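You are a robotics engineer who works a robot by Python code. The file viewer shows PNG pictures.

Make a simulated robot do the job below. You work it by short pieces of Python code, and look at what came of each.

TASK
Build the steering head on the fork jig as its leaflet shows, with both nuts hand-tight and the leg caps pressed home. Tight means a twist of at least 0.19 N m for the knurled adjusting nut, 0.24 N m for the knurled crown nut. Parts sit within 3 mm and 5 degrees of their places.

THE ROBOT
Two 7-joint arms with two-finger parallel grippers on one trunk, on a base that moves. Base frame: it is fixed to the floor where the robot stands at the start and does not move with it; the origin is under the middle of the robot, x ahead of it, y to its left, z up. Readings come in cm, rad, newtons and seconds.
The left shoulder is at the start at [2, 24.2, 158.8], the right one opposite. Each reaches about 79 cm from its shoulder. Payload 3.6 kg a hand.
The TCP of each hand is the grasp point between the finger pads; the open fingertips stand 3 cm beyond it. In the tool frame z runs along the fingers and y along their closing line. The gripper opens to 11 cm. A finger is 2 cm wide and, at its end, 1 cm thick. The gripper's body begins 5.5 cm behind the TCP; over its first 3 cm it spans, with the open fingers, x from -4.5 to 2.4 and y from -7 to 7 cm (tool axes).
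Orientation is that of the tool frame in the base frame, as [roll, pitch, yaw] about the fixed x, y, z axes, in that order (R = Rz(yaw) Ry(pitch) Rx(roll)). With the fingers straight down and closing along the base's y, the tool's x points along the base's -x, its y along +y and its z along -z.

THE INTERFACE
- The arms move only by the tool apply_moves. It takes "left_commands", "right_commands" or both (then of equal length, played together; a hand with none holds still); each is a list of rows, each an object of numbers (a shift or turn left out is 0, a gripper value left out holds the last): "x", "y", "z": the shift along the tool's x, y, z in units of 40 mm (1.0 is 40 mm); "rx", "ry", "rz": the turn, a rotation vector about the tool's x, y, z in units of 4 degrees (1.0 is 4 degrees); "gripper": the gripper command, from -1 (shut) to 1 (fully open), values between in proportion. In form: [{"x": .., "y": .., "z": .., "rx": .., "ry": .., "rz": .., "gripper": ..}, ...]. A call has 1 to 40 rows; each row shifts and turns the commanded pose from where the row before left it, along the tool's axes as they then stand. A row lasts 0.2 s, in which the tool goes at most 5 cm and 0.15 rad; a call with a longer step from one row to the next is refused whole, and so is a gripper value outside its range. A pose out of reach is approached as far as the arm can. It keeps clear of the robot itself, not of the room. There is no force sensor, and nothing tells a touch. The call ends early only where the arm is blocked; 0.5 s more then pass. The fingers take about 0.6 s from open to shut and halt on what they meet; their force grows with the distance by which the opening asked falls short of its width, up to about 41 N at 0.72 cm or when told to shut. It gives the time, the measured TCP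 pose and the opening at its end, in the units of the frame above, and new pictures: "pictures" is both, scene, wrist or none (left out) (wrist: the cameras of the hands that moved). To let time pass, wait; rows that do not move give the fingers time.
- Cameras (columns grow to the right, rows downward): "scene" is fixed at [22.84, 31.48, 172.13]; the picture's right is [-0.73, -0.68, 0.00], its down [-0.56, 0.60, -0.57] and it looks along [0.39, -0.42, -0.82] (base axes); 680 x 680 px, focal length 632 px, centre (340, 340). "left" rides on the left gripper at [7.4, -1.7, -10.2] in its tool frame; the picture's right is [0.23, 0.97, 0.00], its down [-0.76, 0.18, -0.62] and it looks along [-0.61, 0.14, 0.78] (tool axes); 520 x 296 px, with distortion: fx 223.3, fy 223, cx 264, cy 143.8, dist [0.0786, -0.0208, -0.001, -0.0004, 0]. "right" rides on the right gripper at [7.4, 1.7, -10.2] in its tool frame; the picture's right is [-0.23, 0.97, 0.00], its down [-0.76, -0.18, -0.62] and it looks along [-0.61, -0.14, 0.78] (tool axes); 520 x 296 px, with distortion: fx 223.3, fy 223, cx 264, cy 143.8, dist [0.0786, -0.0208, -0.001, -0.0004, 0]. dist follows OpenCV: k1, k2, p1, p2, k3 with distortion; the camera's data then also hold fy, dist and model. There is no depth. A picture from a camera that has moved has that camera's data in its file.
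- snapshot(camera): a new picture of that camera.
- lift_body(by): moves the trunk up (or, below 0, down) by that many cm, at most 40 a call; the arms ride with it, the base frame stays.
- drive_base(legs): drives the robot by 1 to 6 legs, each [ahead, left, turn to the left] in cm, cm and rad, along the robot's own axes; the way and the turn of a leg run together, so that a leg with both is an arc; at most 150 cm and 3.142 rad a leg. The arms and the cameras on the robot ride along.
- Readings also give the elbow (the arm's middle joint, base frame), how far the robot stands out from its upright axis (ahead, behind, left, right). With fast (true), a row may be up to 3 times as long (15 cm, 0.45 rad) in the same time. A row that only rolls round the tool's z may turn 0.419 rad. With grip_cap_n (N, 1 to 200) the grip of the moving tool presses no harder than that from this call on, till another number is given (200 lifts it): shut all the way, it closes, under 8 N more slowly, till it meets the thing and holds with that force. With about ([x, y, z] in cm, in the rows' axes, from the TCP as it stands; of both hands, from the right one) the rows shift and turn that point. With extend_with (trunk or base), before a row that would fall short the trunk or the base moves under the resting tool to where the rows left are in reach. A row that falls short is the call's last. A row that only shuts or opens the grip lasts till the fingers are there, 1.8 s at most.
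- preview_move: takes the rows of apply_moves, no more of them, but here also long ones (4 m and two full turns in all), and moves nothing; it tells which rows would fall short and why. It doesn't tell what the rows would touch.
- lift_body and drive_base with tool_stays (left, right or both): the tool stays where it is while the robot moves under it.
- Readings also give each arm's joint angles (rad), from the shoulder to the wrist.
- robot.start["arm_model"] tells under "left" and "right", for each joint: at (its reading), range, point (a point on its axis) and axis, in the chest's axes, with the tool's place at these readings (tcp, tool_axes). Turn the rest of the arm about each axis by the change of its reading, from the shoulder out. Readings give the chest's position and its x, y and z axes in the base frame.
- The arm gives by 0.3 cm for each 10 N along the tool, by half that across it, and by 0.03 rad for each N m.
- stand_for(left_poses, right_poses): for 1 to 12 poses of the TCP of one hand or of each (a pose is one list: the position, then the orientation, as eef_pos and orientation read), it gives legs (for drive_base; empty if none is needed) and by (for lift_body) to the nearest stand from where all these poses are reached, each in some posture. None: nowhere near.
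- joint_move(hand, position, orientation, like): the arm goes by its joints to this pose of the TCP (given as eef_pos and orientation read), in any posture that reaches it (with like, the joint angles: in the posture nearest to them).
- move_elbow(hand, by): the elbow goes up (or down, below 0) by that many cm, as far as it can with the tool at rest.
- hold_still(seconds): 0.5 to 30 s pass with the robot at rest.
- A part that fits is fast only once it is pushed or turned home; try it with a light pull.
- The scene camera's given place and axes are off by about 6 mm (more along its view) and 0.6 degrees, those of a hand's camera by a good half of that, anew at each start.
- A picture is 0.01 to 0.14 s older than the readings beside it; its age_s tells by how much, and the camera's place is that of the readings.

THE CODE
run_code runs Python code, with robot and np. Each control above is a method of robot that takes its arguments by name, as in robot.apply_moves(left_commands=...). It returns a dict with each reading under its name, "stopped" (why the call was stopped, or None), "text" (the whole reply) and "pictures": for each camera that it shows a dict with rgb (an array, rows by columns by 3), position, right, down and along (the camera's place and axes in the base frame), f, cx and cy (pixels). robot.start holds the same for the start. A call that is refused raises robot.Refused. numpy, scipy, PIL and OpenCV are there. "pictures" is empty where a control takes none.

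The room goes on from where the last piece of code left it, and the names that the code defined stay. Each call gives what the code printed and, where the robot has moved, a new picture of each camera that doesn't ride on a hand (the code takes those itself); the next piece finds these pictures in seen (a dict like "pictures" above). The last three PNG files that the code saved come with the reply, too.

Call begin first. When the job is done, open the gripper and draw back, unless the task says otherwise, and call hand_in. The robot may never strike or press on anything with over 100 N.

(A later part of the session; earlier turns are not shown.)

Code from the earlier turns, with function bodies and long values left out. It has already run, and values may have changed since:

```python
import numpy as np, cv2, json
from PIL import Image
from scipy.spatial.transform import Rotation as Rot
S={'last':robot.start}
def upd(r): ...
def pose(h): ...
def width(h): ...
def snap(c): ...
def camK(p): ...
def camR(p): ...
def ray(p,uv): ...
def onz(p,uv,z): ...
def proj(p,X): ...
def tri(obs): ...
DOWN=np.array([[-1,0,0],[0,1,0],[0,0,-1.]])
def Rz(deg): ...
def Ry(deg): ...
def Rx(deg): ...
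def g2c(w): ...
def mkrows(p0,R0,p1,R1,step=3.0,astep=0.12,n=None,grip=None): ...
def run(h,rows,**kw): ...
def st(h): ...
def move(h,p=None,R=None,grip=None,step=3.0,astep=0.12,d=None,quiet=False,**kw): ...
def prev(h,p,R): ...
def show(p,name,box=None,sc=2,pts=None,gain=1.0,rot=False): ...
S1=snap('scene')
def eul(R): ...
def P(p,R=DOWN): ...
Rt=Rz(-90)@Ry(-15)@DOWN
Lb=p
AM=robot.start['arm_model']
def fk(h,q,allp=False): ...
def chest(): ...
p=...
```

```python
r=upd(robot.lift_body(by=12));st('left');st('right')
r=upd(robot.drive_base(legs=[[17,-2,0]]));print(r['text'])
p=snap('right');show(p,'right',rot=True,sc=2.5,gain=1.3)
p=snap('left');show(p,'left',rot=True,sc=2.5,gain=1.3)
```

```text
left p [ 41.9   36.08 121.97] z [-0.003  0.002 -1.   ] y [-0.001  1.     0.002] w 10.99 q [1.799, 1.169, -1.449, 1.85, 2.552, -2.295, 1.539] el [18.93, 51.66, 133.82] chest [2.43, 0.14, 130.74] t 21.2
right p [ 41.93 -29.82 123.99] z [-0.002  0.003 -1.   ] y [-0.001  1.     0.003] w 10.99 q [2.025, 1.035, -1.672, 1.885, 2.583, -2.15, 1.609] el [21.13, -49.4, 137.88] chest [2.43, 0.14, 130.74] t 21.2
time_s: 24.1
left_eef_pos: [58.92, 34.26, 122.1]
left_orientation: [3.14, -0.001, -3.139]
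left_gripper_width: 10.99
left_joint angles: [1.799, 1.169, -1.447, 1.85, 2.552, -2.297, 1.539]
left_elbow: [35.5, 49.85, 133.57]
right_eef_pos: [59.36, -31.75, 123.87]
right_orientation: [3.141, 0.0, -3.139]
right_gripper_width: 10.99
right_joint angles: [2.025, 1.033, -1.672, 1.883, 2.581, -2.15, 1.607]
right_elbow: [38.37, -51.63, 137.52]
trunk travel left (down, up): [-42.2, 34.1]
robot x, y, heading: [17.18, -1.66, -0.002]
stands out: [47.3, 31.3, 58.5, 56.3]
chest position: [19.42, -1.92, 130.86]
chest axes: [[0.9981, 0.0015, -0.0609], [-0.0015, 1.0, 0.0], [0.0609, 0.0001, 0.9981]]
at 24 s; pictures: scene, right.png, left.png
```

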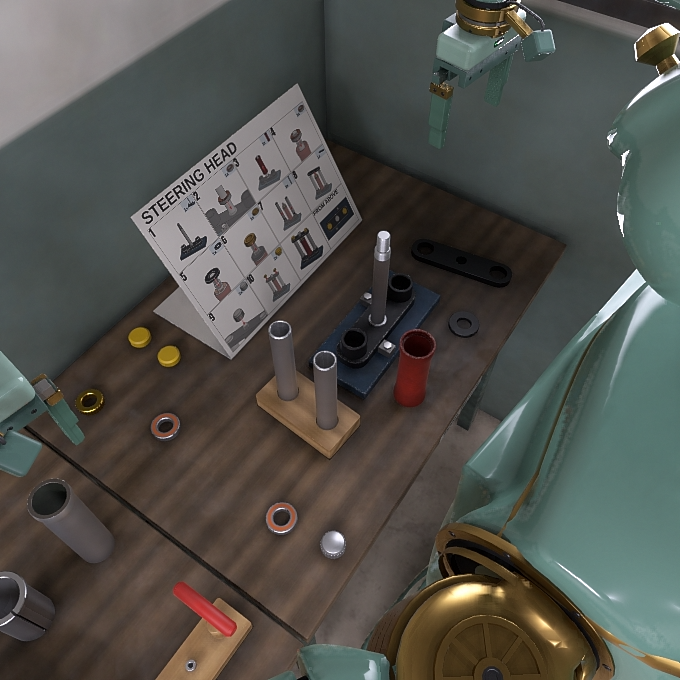

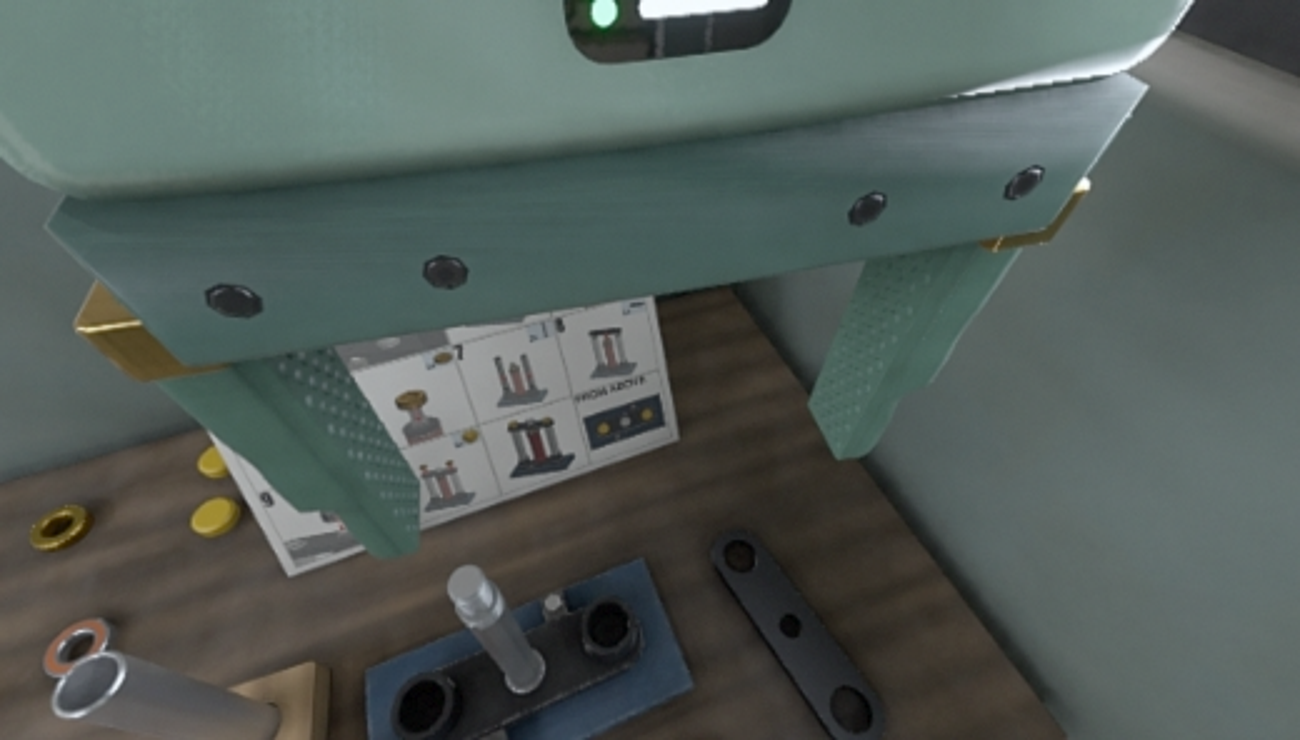

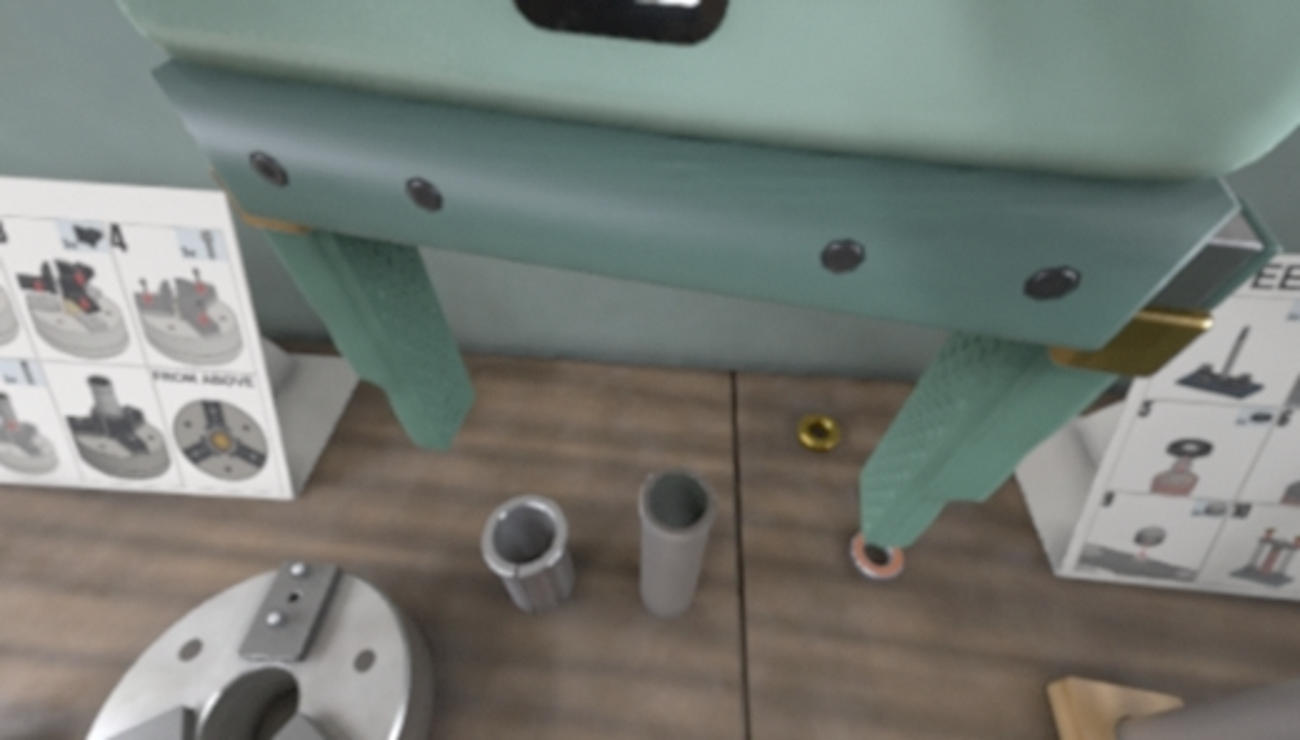

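```python
DB={}
def grab(c,name,n=3):
    ps=[snap(c) for i in range(n)]
    p=dict(ps[-1]);p['rgb']=np.mean([q['rgb'] for q in ps],0).round().astype(np.uint8);p['cam']=c
    if c!='scene':
        p['tp'],p['tR']=pose(c);p['w']=width(c);p['q']=S['last'][c+'_joint angles'];p['chest']=chest()
    DB[name]=p;return p
def raw(x,y,sc=2.5): return (519.5-x/sc,295.5-y/sc)
pr=snap('right')
print('stemtop',tri([(S1,(383.5,235.5)),(pr,raw(466,582))]))
print('stembase',tri([(S1,(377.5,320)),(pr,raw(524,672))]))
print('BL',tri([(S1,(231,358.5)),(pr,raw(289,576))]),'BR',tri([(S1,(362,220)),(pr,raw(679,440))]))
print('leg',tri([(S1,(280,329)),(pr,raw(89,684))]))
print('sock',tri([(S1,(354.5,338)),(pr,raw(422,706))]),tri([(S1,(400,283.5)),(pr,raw(607,624))]))
print('cap2',tri([(S1,(168.5,354)),(pr,raw(215,516))]),'adj',tri([(S1,(89.5,400)),(pr,raw(59,524))]))
Rt=Rz(8)@Ry(-30)@DOWN
prev('right',[72,-30,113],Rt)
move('right',[72,-30,113],Rt);st('right')
show(grab('right','a0'),'right',rot=True,sc=2.5,gain=1.3)
```

```text
stemtop (array([ 64.791, -23.058, 102.235]), [array([0.6, 0.4]), array([0.2, 0.8])])
stembase (array([ 64.582, -22.972,  81.064]), [array([0.4, 0.2]), array([0.1, 0.4])])
BL (array([79.81 , -0.751, 77.169]), [array([0.6, 0.5]), array([0.1, 0.5])]) BR (array([ 86.061, -42.851,  77.244]), [array([0.5, 0.5]), array([0.1, 0.5])])
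leg (array([66.005, -1.954, 97.942]), [array([0.7, 0.6]), array([0.1, 1. ])])
sock (array([ 63.494, -15.614,  84.058]), [array([0.6, 0.3]), array([0.2, 0.7])]) (array([ 65.886, -30.465,  83.689]), [array([0.3, 0.1]), array([0.1, 0.3])])
cap2 (array([87.667,  6.723, 78.583]), [array([0.9, 0.9]), array([0.1, 0.9])]) adj (array([90.641, 21.637, 77.958]), [array([0.1, 0.1]), array([0. , 0.1])])
every row is in reach
right at [ 71.96 -29.9  113.04] err [-0.04  0.1   0.04] rot err [0.12 0.05 0.07] w 10.99
right p [ 71.96 -29.9  113.04] z [ 0.494  0.072 -0.866] y [-0.14   0.99   0.002] w 10.99 q [1.527, 0.991, -1.471, 1.822, 1.58, -1.421, 1.155] el [40.68, -50.47, 129.0] chest [19.39, -1.93, 130.86] t 25.7
at 26 s; pictures: scene, right.png
```

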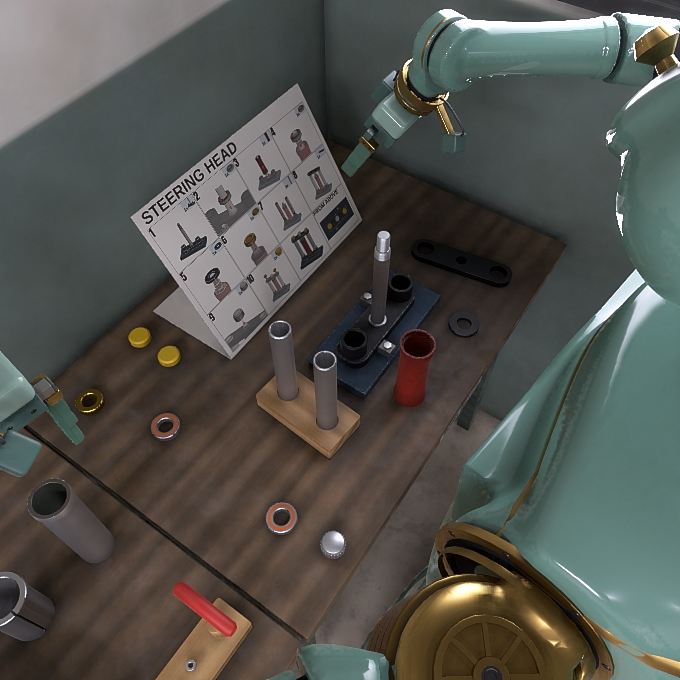

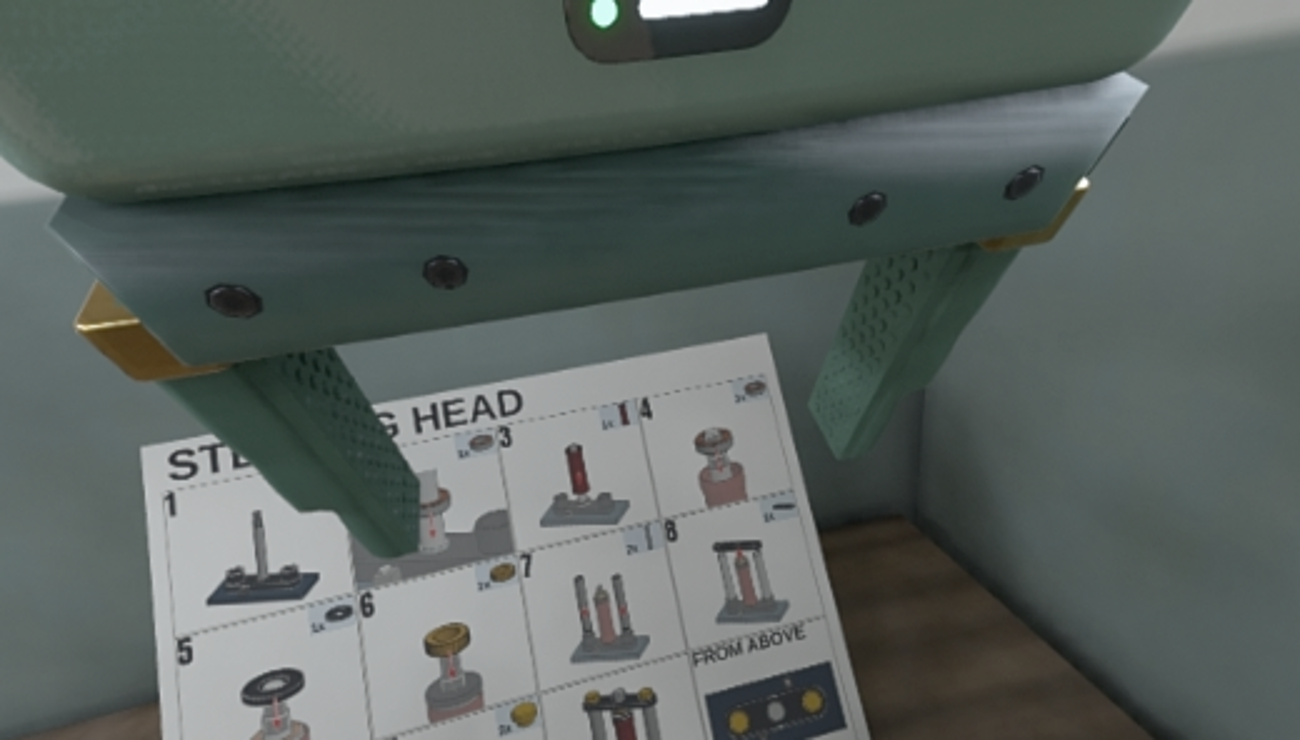

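```python
p=DB['a0']
TL=tri([(S1,(130.5,216.5)),(p,raw(140,446))]);TR=tri([(S1,(297.5,83)),(p,raw(767,333))]);print(TL,TR)
Rt=Rz(8)@Ry(-25)@DOWN
move('right',[82,-27,106],Rt);st('right')
show(grab('right','a1'),'right',rot=True,sc=2.5,gain=1.3)
```

```text
(array([ 94.761,   1.621, 104.007]), [array([-0.2, -0.7]), array([ 0.3, -0.7])]) (array([101.036, -40.509, 104.02 ]), [array([ 0.4, -1.2]), array([ 0.6, -1. ])])
right at [ 81.64 -27.   106.09] err [-0.36  0.    0.09] rot err [ 0.15 -0.08 -0.4 ] w 10.99
right p [ 81.64 -27.   106.09] z [ 0.42   0.058 -0.906] y [-0.132  0.991  0.002] w 10.99 q [1.431, 0.607, -1.461, 1.192, 1.585, -1.314, 0.871] el [47.99, -41.51, 125.85] chest [19.37, -1.92, 130.87] t 27.3
at 27 s; pictures: scene, right.png
```

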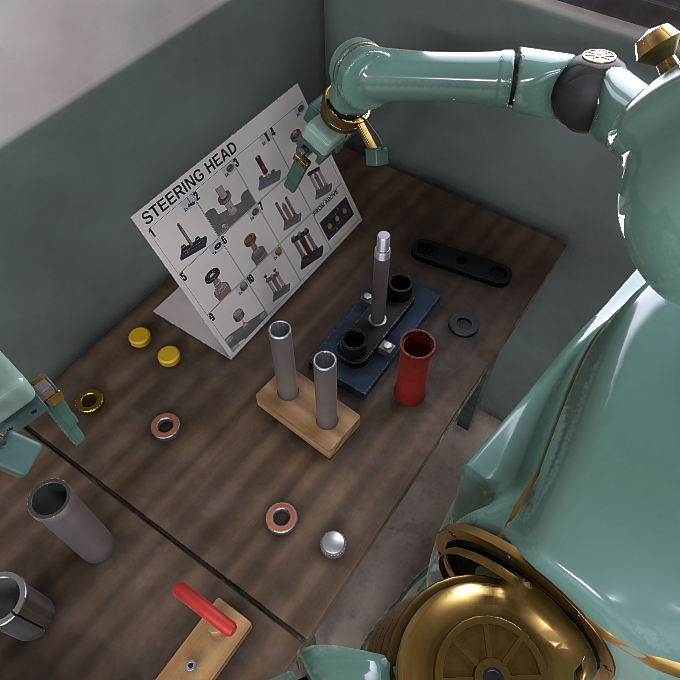

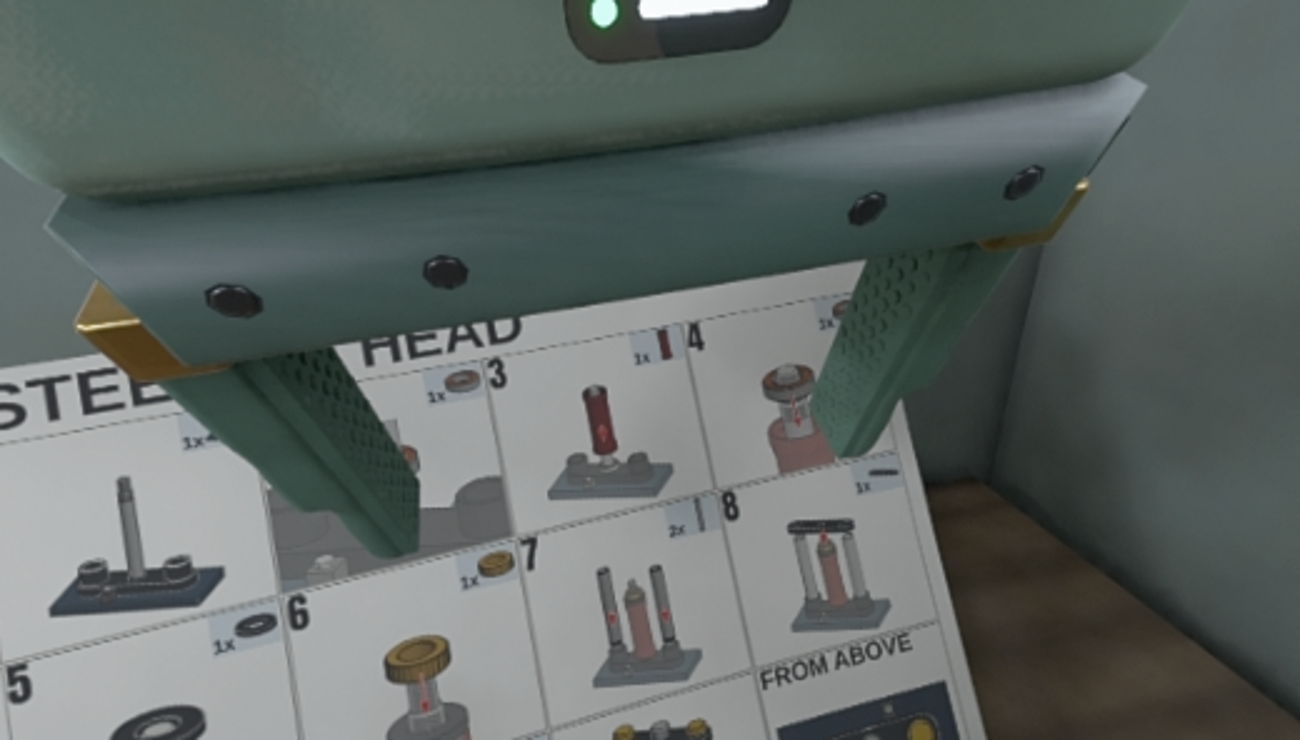

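```python
move('right',[82,-15,104],Rz(8)@Ry(-22)@DOWN)
show(grab('right','a2'),'r1',rot=True,sc=2.5,gain=1.3)
move('right',[81,-14,95],Rz(8)@Ry(-12)@DOWN);st('right')
show(grab('right','a3'),'r2',rot=True,sc=2.5,gain=1.3)
move('right',[83,-30,97],Rz(8)@Ry(-8)@DOWN);st('right')
show(grab('right','a4'),'r3',rot=True,sc=2.5,gain=1.3)
```

```text
right at [ 82.2  -15.14 104.11] err [ 0.2  -0.14  0.11] rot err [-0.06 -0.18  0.08] w 10.99
right at [ 80.83 -13.83  94.89] err [-0.17  0.17 -0.11] rot err [-0.19  0.29  0.2 ] w 10.99
right p [ 80.83 -13.83  94.89] z [ 0.201  0.026 -0.979] y [-0.143  0.99  -0.003] w 10.99 q [1.304, 0.059, -1.473, 0.538, 1.634, -1.344, 0.754] el [51.03, -24.9, 120.81] chest [19.41, -1.96, 131.0] t 30.6
right at [ 82.48 -27.51  96.65] err [-0.52  2.49 -0.35] rot err [-0.11 -0.67 -0.09] w 10.99
right p [ 82.48 -27.51  96.65] z [ 0.149  0.017 -0.989] y [-0.138  0.99  -0.004] w 10.99 q [1.353, 0.115, -1.307, 0.183, 1.707, -1.408, 0.325] el [51.75, -26.92, 122.75] chest [19.37, -1.96, 130.87] t 32.3
at 32 s; pictures: scene, r1.png, r2.png, r3.png
```

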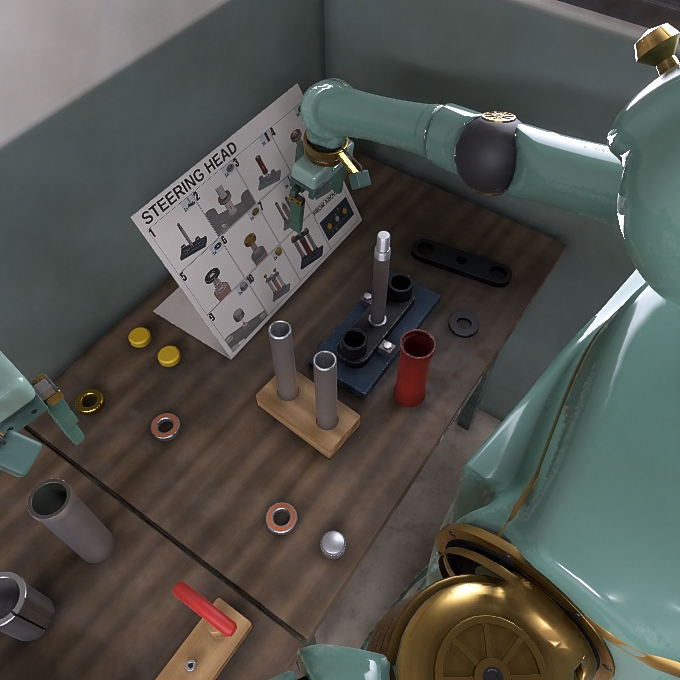

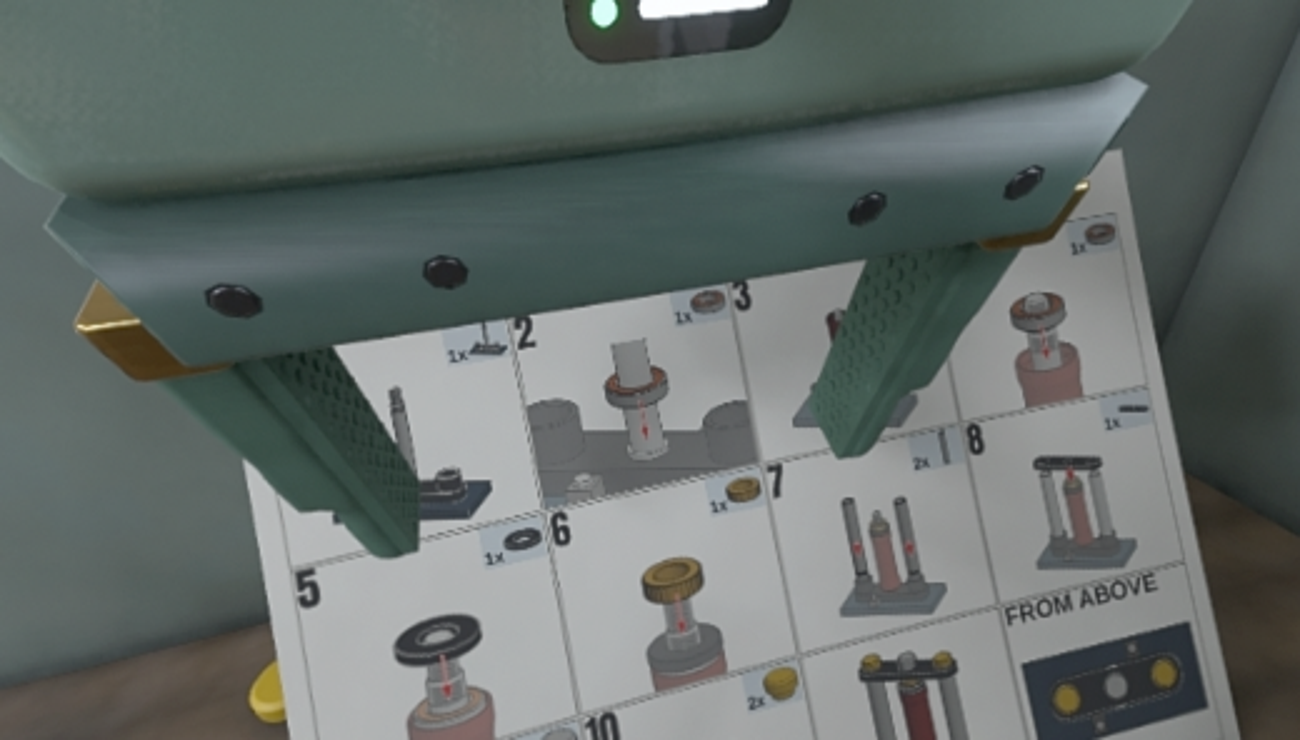

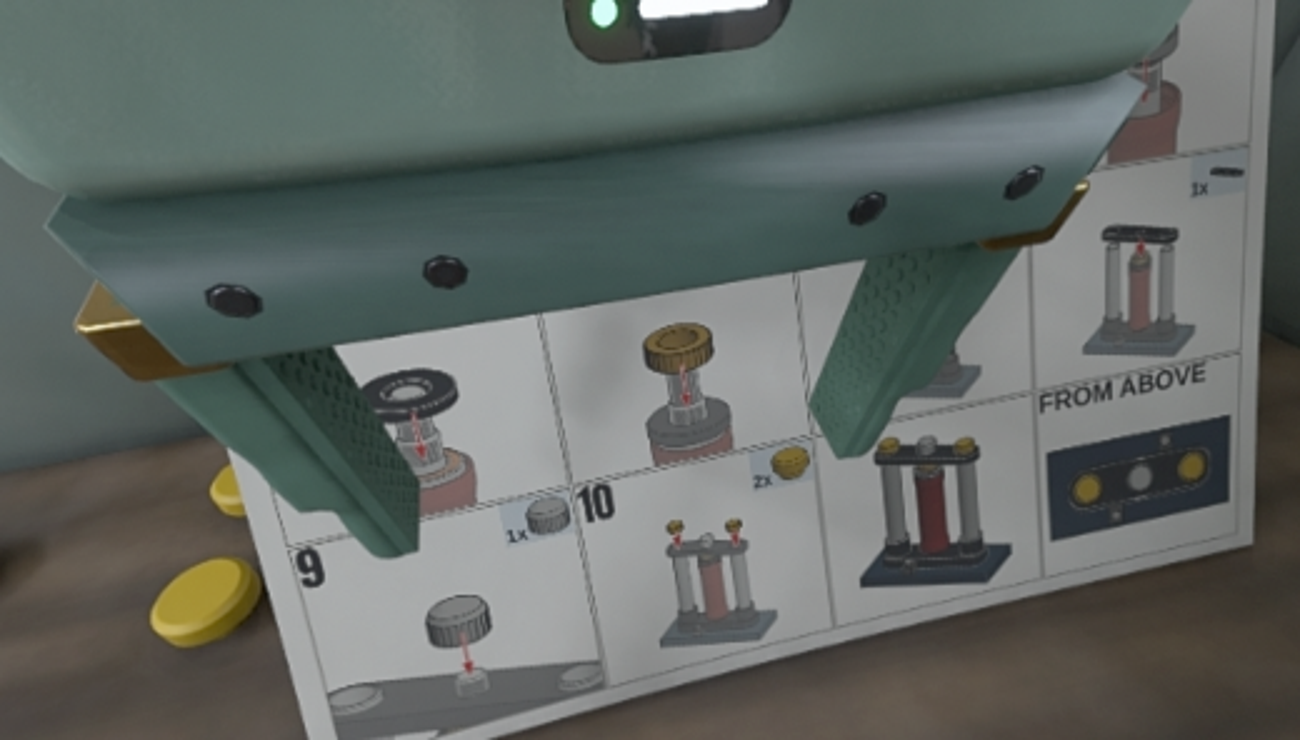

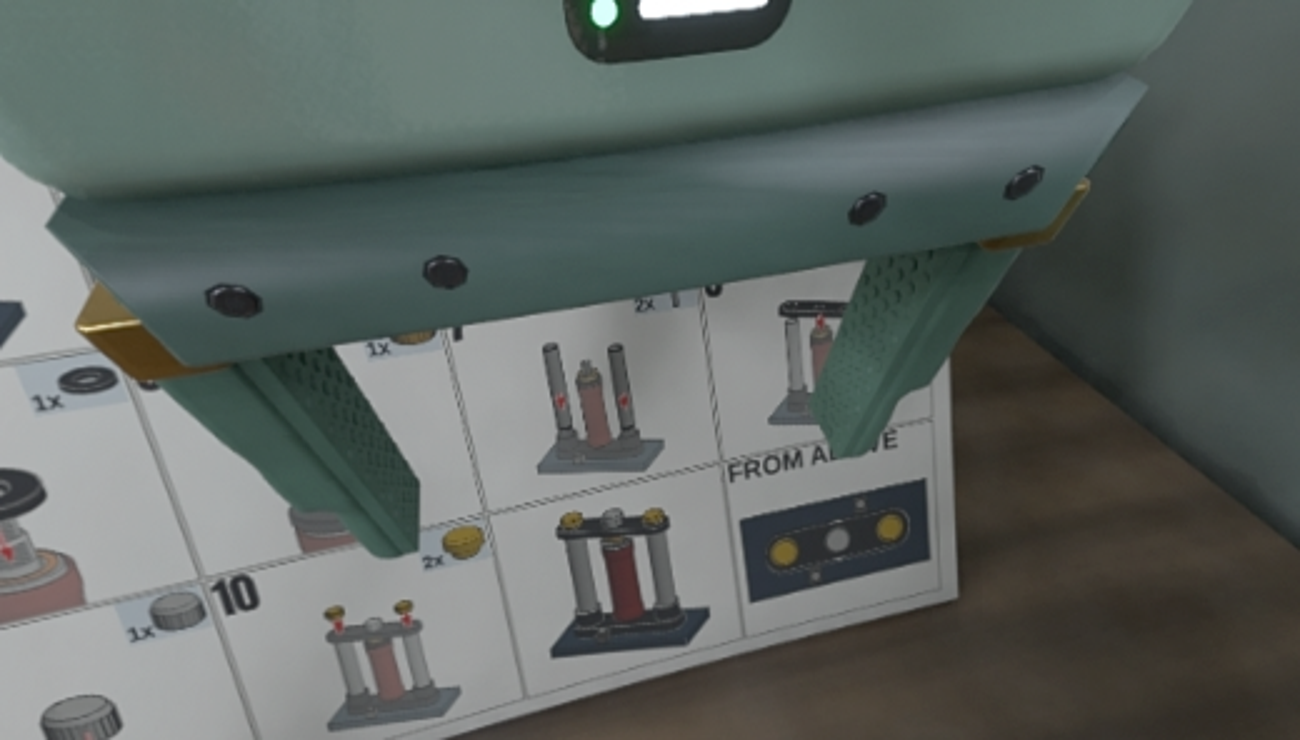

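```python
print(S['last']['text'][:400])
def boxpts(x0,x1,y0,y1,z0,z1,d=0.7):
    g=[np.linspace(a,b,max(2,int(np.ceil((b-a)/d))+1)) for a,b in((x0,x1),(y0,y1),(z0,z1))]
    X=np.array(np.meshgrid(*g,indexing='ij')).reshape(3,-1).T
    m=(X[:,0]==x0)|(X[:,0]==x1)|(X[:,1]==y0)|(X[:,1]==y1)|(X[:,2]==z0)|(X[:,2]==z1)
    return X[m]
def sph(c,r,n=150):
    i=np.arange(n)+.5;ph=np.arccos(1-2*i/n);th=np.pi*(1+5**.5)*i
    return np.array(c)+r*np.c_[np.cos(th)*np.sin(ph),np.sin(th)*np.sin(ph),np.cos(ph)]
def handpts(h,w):
    s=1 if h=='right' else -1
    f=np.r_[boxpts(-1,1,w/2,w/2+1,0,3,.5),boxpts(-1,1,w/2,w/2+1.6,-5.5,0,.5)]
    return dict(fing=np.r_[f,f*[1,-1,1]],body=np.r_[boxpts(-4.5,2.4,-7,7,-8.5,-5.5),boxpts(-4.5,3.3,-5,5,-13.5,-8.5,1)],
      wrist=np.r_[sph([0,0,-15],5),sph([0,0,-19.5],6)],cam=np.r_[sph([8.1,1.9*s,-11.1],3.3),sph([6.3,1.4*s,-13.5],1.8,40)])
TZ=77.1
OBS={'stem':('c',64.7,-23,1.1,102.3),'leg1':('c',66,-2,1.6,98),'leg2':('c',57.4,-2.6,1.6,98),'red':('c',52,-17.4,2.6,92.5),
 'sockL':('c',63.5,-15.6,2.2,84),'sockR':('c',65.9,-30.4,2.2,84),'ntube':('c',68.5,30.5,2.8,95),'nsleeve':('c',68.5,41,3.2,88),'key':('c',46,27,5,92),'chuck':('c',60,58,11,88)}
def dists(X):
    out={}
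    for k,o in OBS.items():
        dr=np.hypot(X[:,0]-o[1],X[:,1]-o[2])-o[3];dz=X[:,2]-o[4]
        out[k]=np.where((dr>0)&(dz>0),np.hypot(dr,dz),np.maximum(dr,dz)).min()
    out['table']=np.where(X[:,0]>40.9-0.148*X[:,1]-1,X[:,2]-TZ,99).min()
    Y=(X-[79.8,-0.75,TZ])@Rz(8.4)
    n=np.array([-0.875,0,0.484]);t=np.array([0.484,0,0.875])
    a=Y@n;b=Y@t;out['leaf']=np.sqrt(np.maximum(a,0)**2+np.maximum(b-30.8,0)**2+np.maximum(Y[:,1],0)**2+np.maximum(-42.6-Y[:,1],0)**2).min()
    out['wallR']=(X[:,1]-(-75.8+0.143*X[:,0])).min()
    out['wallB']=((102.5-0.143*X[:,1])-X[:,0]).min()
    return out
def clear(h,p1,R1,w=None,skip=(),thr=2.5,p0=None,R0=None,pr=True):
    if p0 is None: p0,R0=pose(h)
    p1=np.array(p1,float);H=handpts(h,width(h) if w is None else w);rv=Rot.from_matrix(R0.T@R1).as_rotvec();best={}
    n=int(max(1,np.linalg.norm(p1-p0)/1.0,np.linalg.norm(rv)/0.06))
    for s in np.linspace(0,1,n+1):
        p=p0+(p1-p0)*s;R=R0@Rot.from_rotvec(rv*s).as_matrix()
        for nm,X in H.items():
            for k,v in dists(X@R.T+p).items():
                if k not in skip and v<best.get((nm,k),99): best[(nm,k)]=v
    bad={k:round(float(v),2) for k,v in best.items() if v<thr}
    if pr and bad: print('NEAR',bad)
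    return min(best.values())
def reach(h,p,R):
    p0,R0=pose(h)
    t=robot.preview_move(**{h+'_commands':mkrows(p0,R0,np.array(p,float),R,4.5,0.14)})['text']
    if 'every row is in reach' not in t: print(t);return False
    return True
def go(h,p,R=None,minc=1.5,skip=(),**kw):
    if R is None: R=pose(h)[1]
    c=clear(h,p,R,skip=skip)
    if c<minc: raise Exception('too near')
    if not reach(h,p,R): raise Exception('reach')
    return move(h,p,R,**kw)
def T(yaw=0,tilt=0,roll=0): return Rz(yaw)@Ry(-tilt)@Rx(roll)@DOWN
go('right',[78,-28,110],T(8,10))
for i,(p,R) in enumerate([([66,-24,109],T(8,0)),([64,-22,109],T(50,5)),([64,-21,109],T(90,5)),([65,-25,109],T(-35,5))]):
    try:
        go('right',p,R);st('right');show(grab('right','j%d'%i),'r%d'%i,rot=True,sc=2.5,gain=1.3)
    except Exception as e: print(e)
```

```text
time_s: 32.3
left_eef_pos: [58.89, 34.25, 122.13]
left_orientation: [3.14, -0.001, -3.139]
left_gripper_width: 10.99
left_joint angles: [1.801, 1.169, -1.449, 1.85, 2.553, -2.297, 1.541]
left_elbow: [35.92, 49.71, 133.56]
right_eef_pos: [82.48, -27.51, 96.65]
right_orientation: [-3.138, 0.151, -3.003]
right_gripper_width: 10.99
right_joint angles: [1.353, 0.115, -1.307, 0.183, 1.707, -1.408, 0.325
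right at [ 77.96 -27.93 110.01] err [-0.04  0.07  0.01] rot err [-0.05  0.08 -0.18] w 10.99
right at [ 65.86 -24.18 109.12] err [-0.14 -0.18  0.12] rot err [-0.02 -0.47  0.4 ] w 10.99
right p [ 65.86 -24.18 109.12] z [ 0.008 -0.    -1.   ] y [-0.146  0.989 -0.002] w 10.99 q [1.578, 0.756, -1.578, 1.676, 2.105, -1.847, 1.361] el [45.99, -45.57, 129.36] chest [19.36, -1.94, 130.84] t 35.3
right at [ 64.21 -21.75 108.9 ] err [ 0.21  0.25 -0.1 ] rot err [0.42 0.44 0.11] w 10.99
right p [ 64.21 -21.75 108.9 ] z [ 0.048  0.074 -0.996] y [-0.767  0.641  0.011] w 10.99 q [1.47, 0.782, -1.447, 1.794, 2.039, -1.834, 0.709] el [45.1, -45.98, 126.84] chest [19.38, -1.95, 130.84] t 37.1
right at [ 63.89 -21.03 108.98] err [-0.11 -0.03 -0.02] rot err [-0.42 -0.09 -0.08] w 10.99
right p [ 63.89 -21.03 108.98] z [ 0.002  0.08  -0.997] y [-1.     0.001 -0.002] w 10.99 q [1.415, 0.744, -1.367, 1.759, 2.094, -1.934, 0.054] el [45.95, -44.92, 125.76] chest [19.38, -1.94, 130.84] t 38.8
right at [ 65.07 -25.06 109.15] err [ 0.07 -0.06  0.15] rot err [ 0.12  0.01 -0.21] w 10.99
right p [ 65.07 -25.06 109.15] z [ 0.071 -0.048 -0.996] y [0.577 0.817 0.002] w 10.99 q [1.665, 0.794, -1.698, 1.775, 2.033, -1.766, 2.152] el [45.56, -46.21, 131.33] chest [19.37, -1.95, 130.84] t 42.9
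at 43 s; pictures: scene, r1.png, r2.png, r3.png
```

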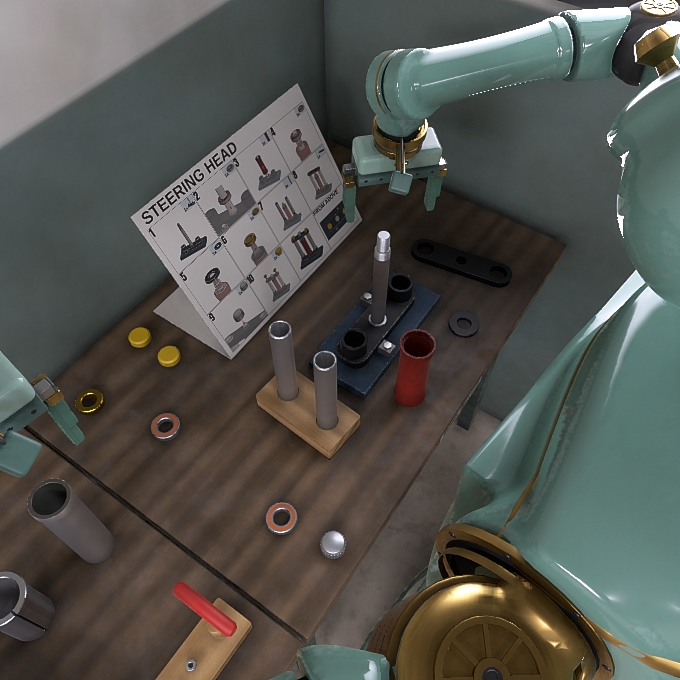

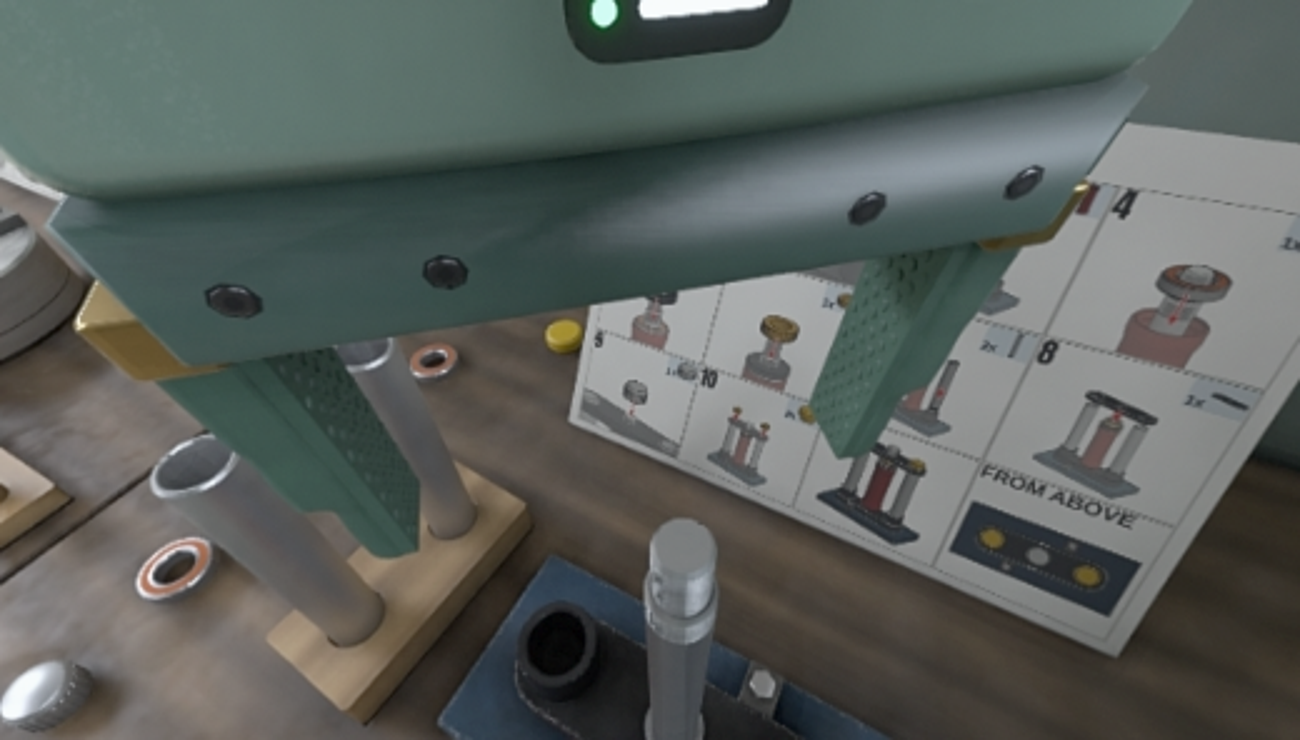

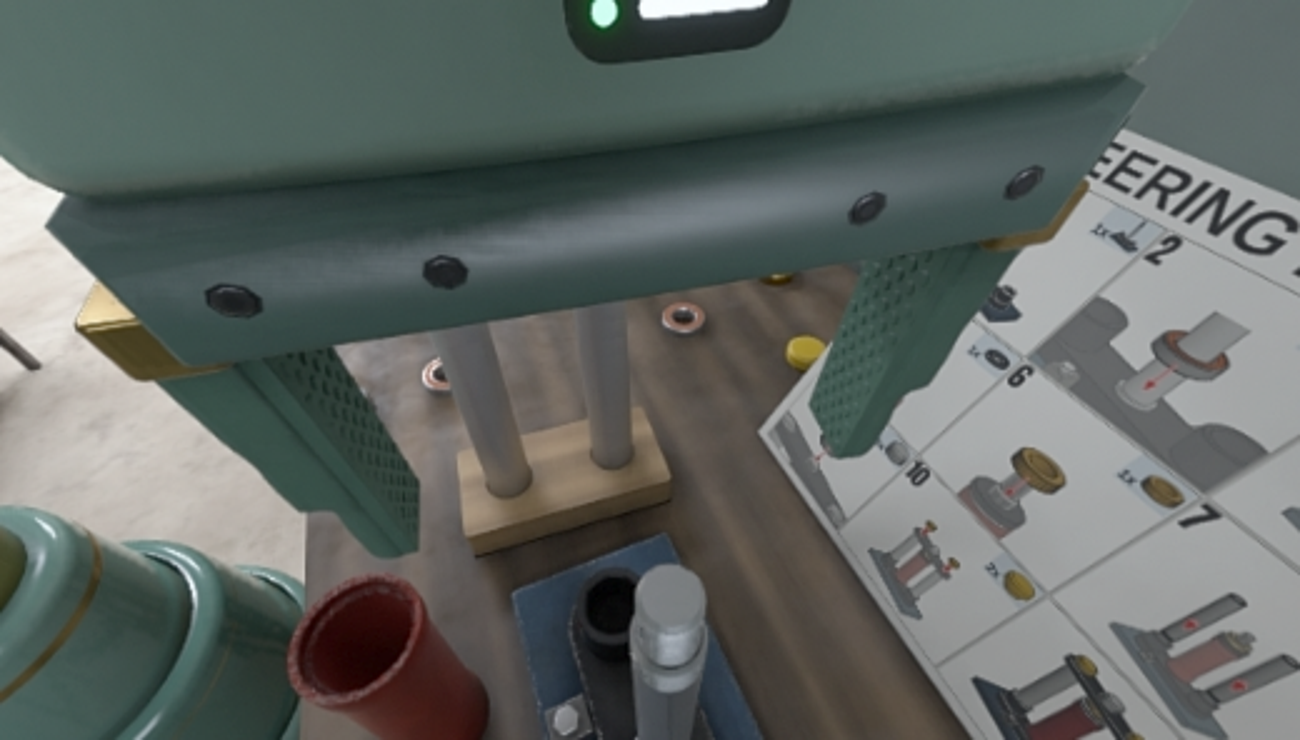

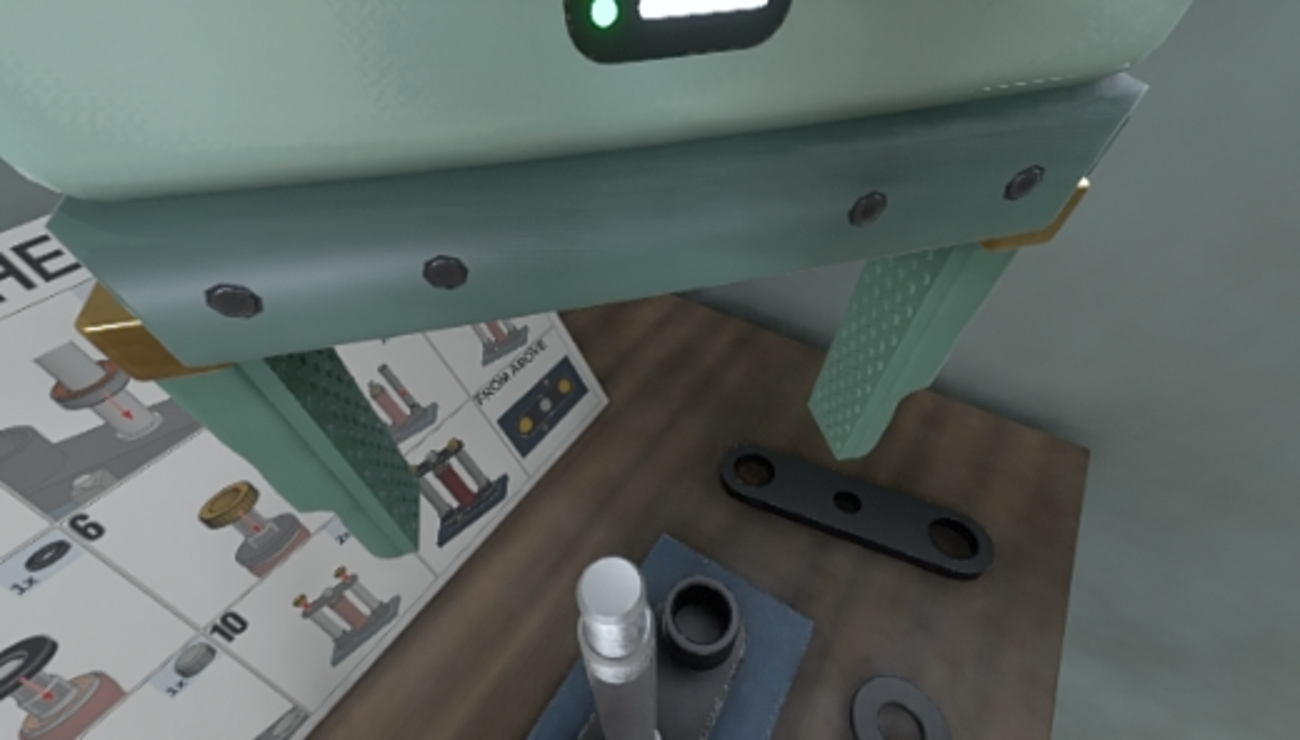

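```python
for i,(p,R) in enumerate([([62,-42,104],T(0,-5)),([58,-38,96],T(30,10)),([58,-36,100],T(70,25)),([56,-22,108],T(20,-10)),([52,-24,104],T(8,25))]):
    try:
        if i==3: go('right',[58,-36,110],T(45,10))
        go('right',p,R);st('right');show(grab('right','k%d'%i),'k%d'%i,rot=True,sc=2,gain=1.3)
    except Exception as e: print(e)
def montage(names,out,sc=1.5,cols=2,gain=1.3):
    ims=[show(DB[n],None,rot=DB[n]['cam']!='scene',sc=sc,gain=gain) for n in names if n in DB]
    while len(ims)%cols: ims.append(ims[0]*0)
    Image.fromarray(np.vstack([np.hstack(ims[i:i+cols]) for i in range(0,len(ims),cols)])).save(out+'.png')
montage(['j0','k0','k1','k2','k3','k4'],'m')
```

```text
NEAR {('fing', 'stem'): 2.12}
right at [ 61.9  -42.07 103.86] err [-0.1  -0.07 -0.14] rot err [ 0.32 -0.13  0.29] w 10.99
right p [ 61.9  -42.07 103.86] z [-0.085  0.005 -0.996] y [-0.005  1.     0.006] w 10.99 q [1.456, 1.126, -1.585, 1.613, 2.086, -1.782, 1.04] el [37.28, -53.08, 127.74] chest [19.37, -1.97, 130.84] t 45.0
right at [ 58.1  -38.03  95.83] err [ 0.1  -0.03 -0.17] rot err [-0.18 -0.2  -0.16] w 10.99
right p [ 58.1  -38.03  95.83] z [ 0.154  0.083 -0.985] y [-0.498  0.867 -0.005] w 10.99 q [1.166, 1.244, -1.548, 1.895, 1.588, -1.243, 0.539] el [32.74, -54.66, 125.04] chest [19.34, -1.97, 130.84] t 46.4
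right at [ 57.97 -35.95  99.9 ] err [-0.03  0.05 -0.1 ] rot err [-0.01  0.2  -0.09] w 10.99
right p [ 57.97 -35.95  99.9 ] z [ 0.142  0.397 -0.907] y [-0.939  0.344  0.003] w 10.99 q [1.129, 1.332, -1.426, 1.873, 1.972, -1.115, -0.494] el [30.38, -55.53, 126.28] chest [19.36, -1.96, 130.84] t 48.2
right at [ 58.1  -36.02 110.41] err [ 0.1  -0.02  0.41] rot err [-0.04  0.17 -0.09] w 10.99
right at [ 55.99 -22.22 107.96] err [-0.01 -0.22 -0.04] rot err [-0.31 -0.08  0.2 ] w 10.99
right p [ 55.99 -22.22 107.96] z [-0.162 -0.065 -0.985] y [-0.345  0.938 -0.006] w 10.99 q [1.618, 0.791, -1.691, 1.963, 2.257, -1.922, 1.44] el [45.27, -46.37, 130.33] chest [19.33, -1.91, 130.9] t 51.0
right at [ 51.85 -23.71 103.89] err [-0.15  0.29 -0.11] rot err [ 0.61 -0.01 -0.24] w 10.99
right p [ 51.85 -23.71 103.89] z [ 0.419  0.067 -0.906] y [-0.135  0.991  0.01 ] w 10.99 q [1.314, 1.108, -1.67, 2.498, 1.225, -1.599, 1.836] el [36.76, -52.75, 125.36] chest [19.32, -1.98, 130.92] t 52.5
at 53 s; pictures: scene, k3.png, k4.png, m.png
```

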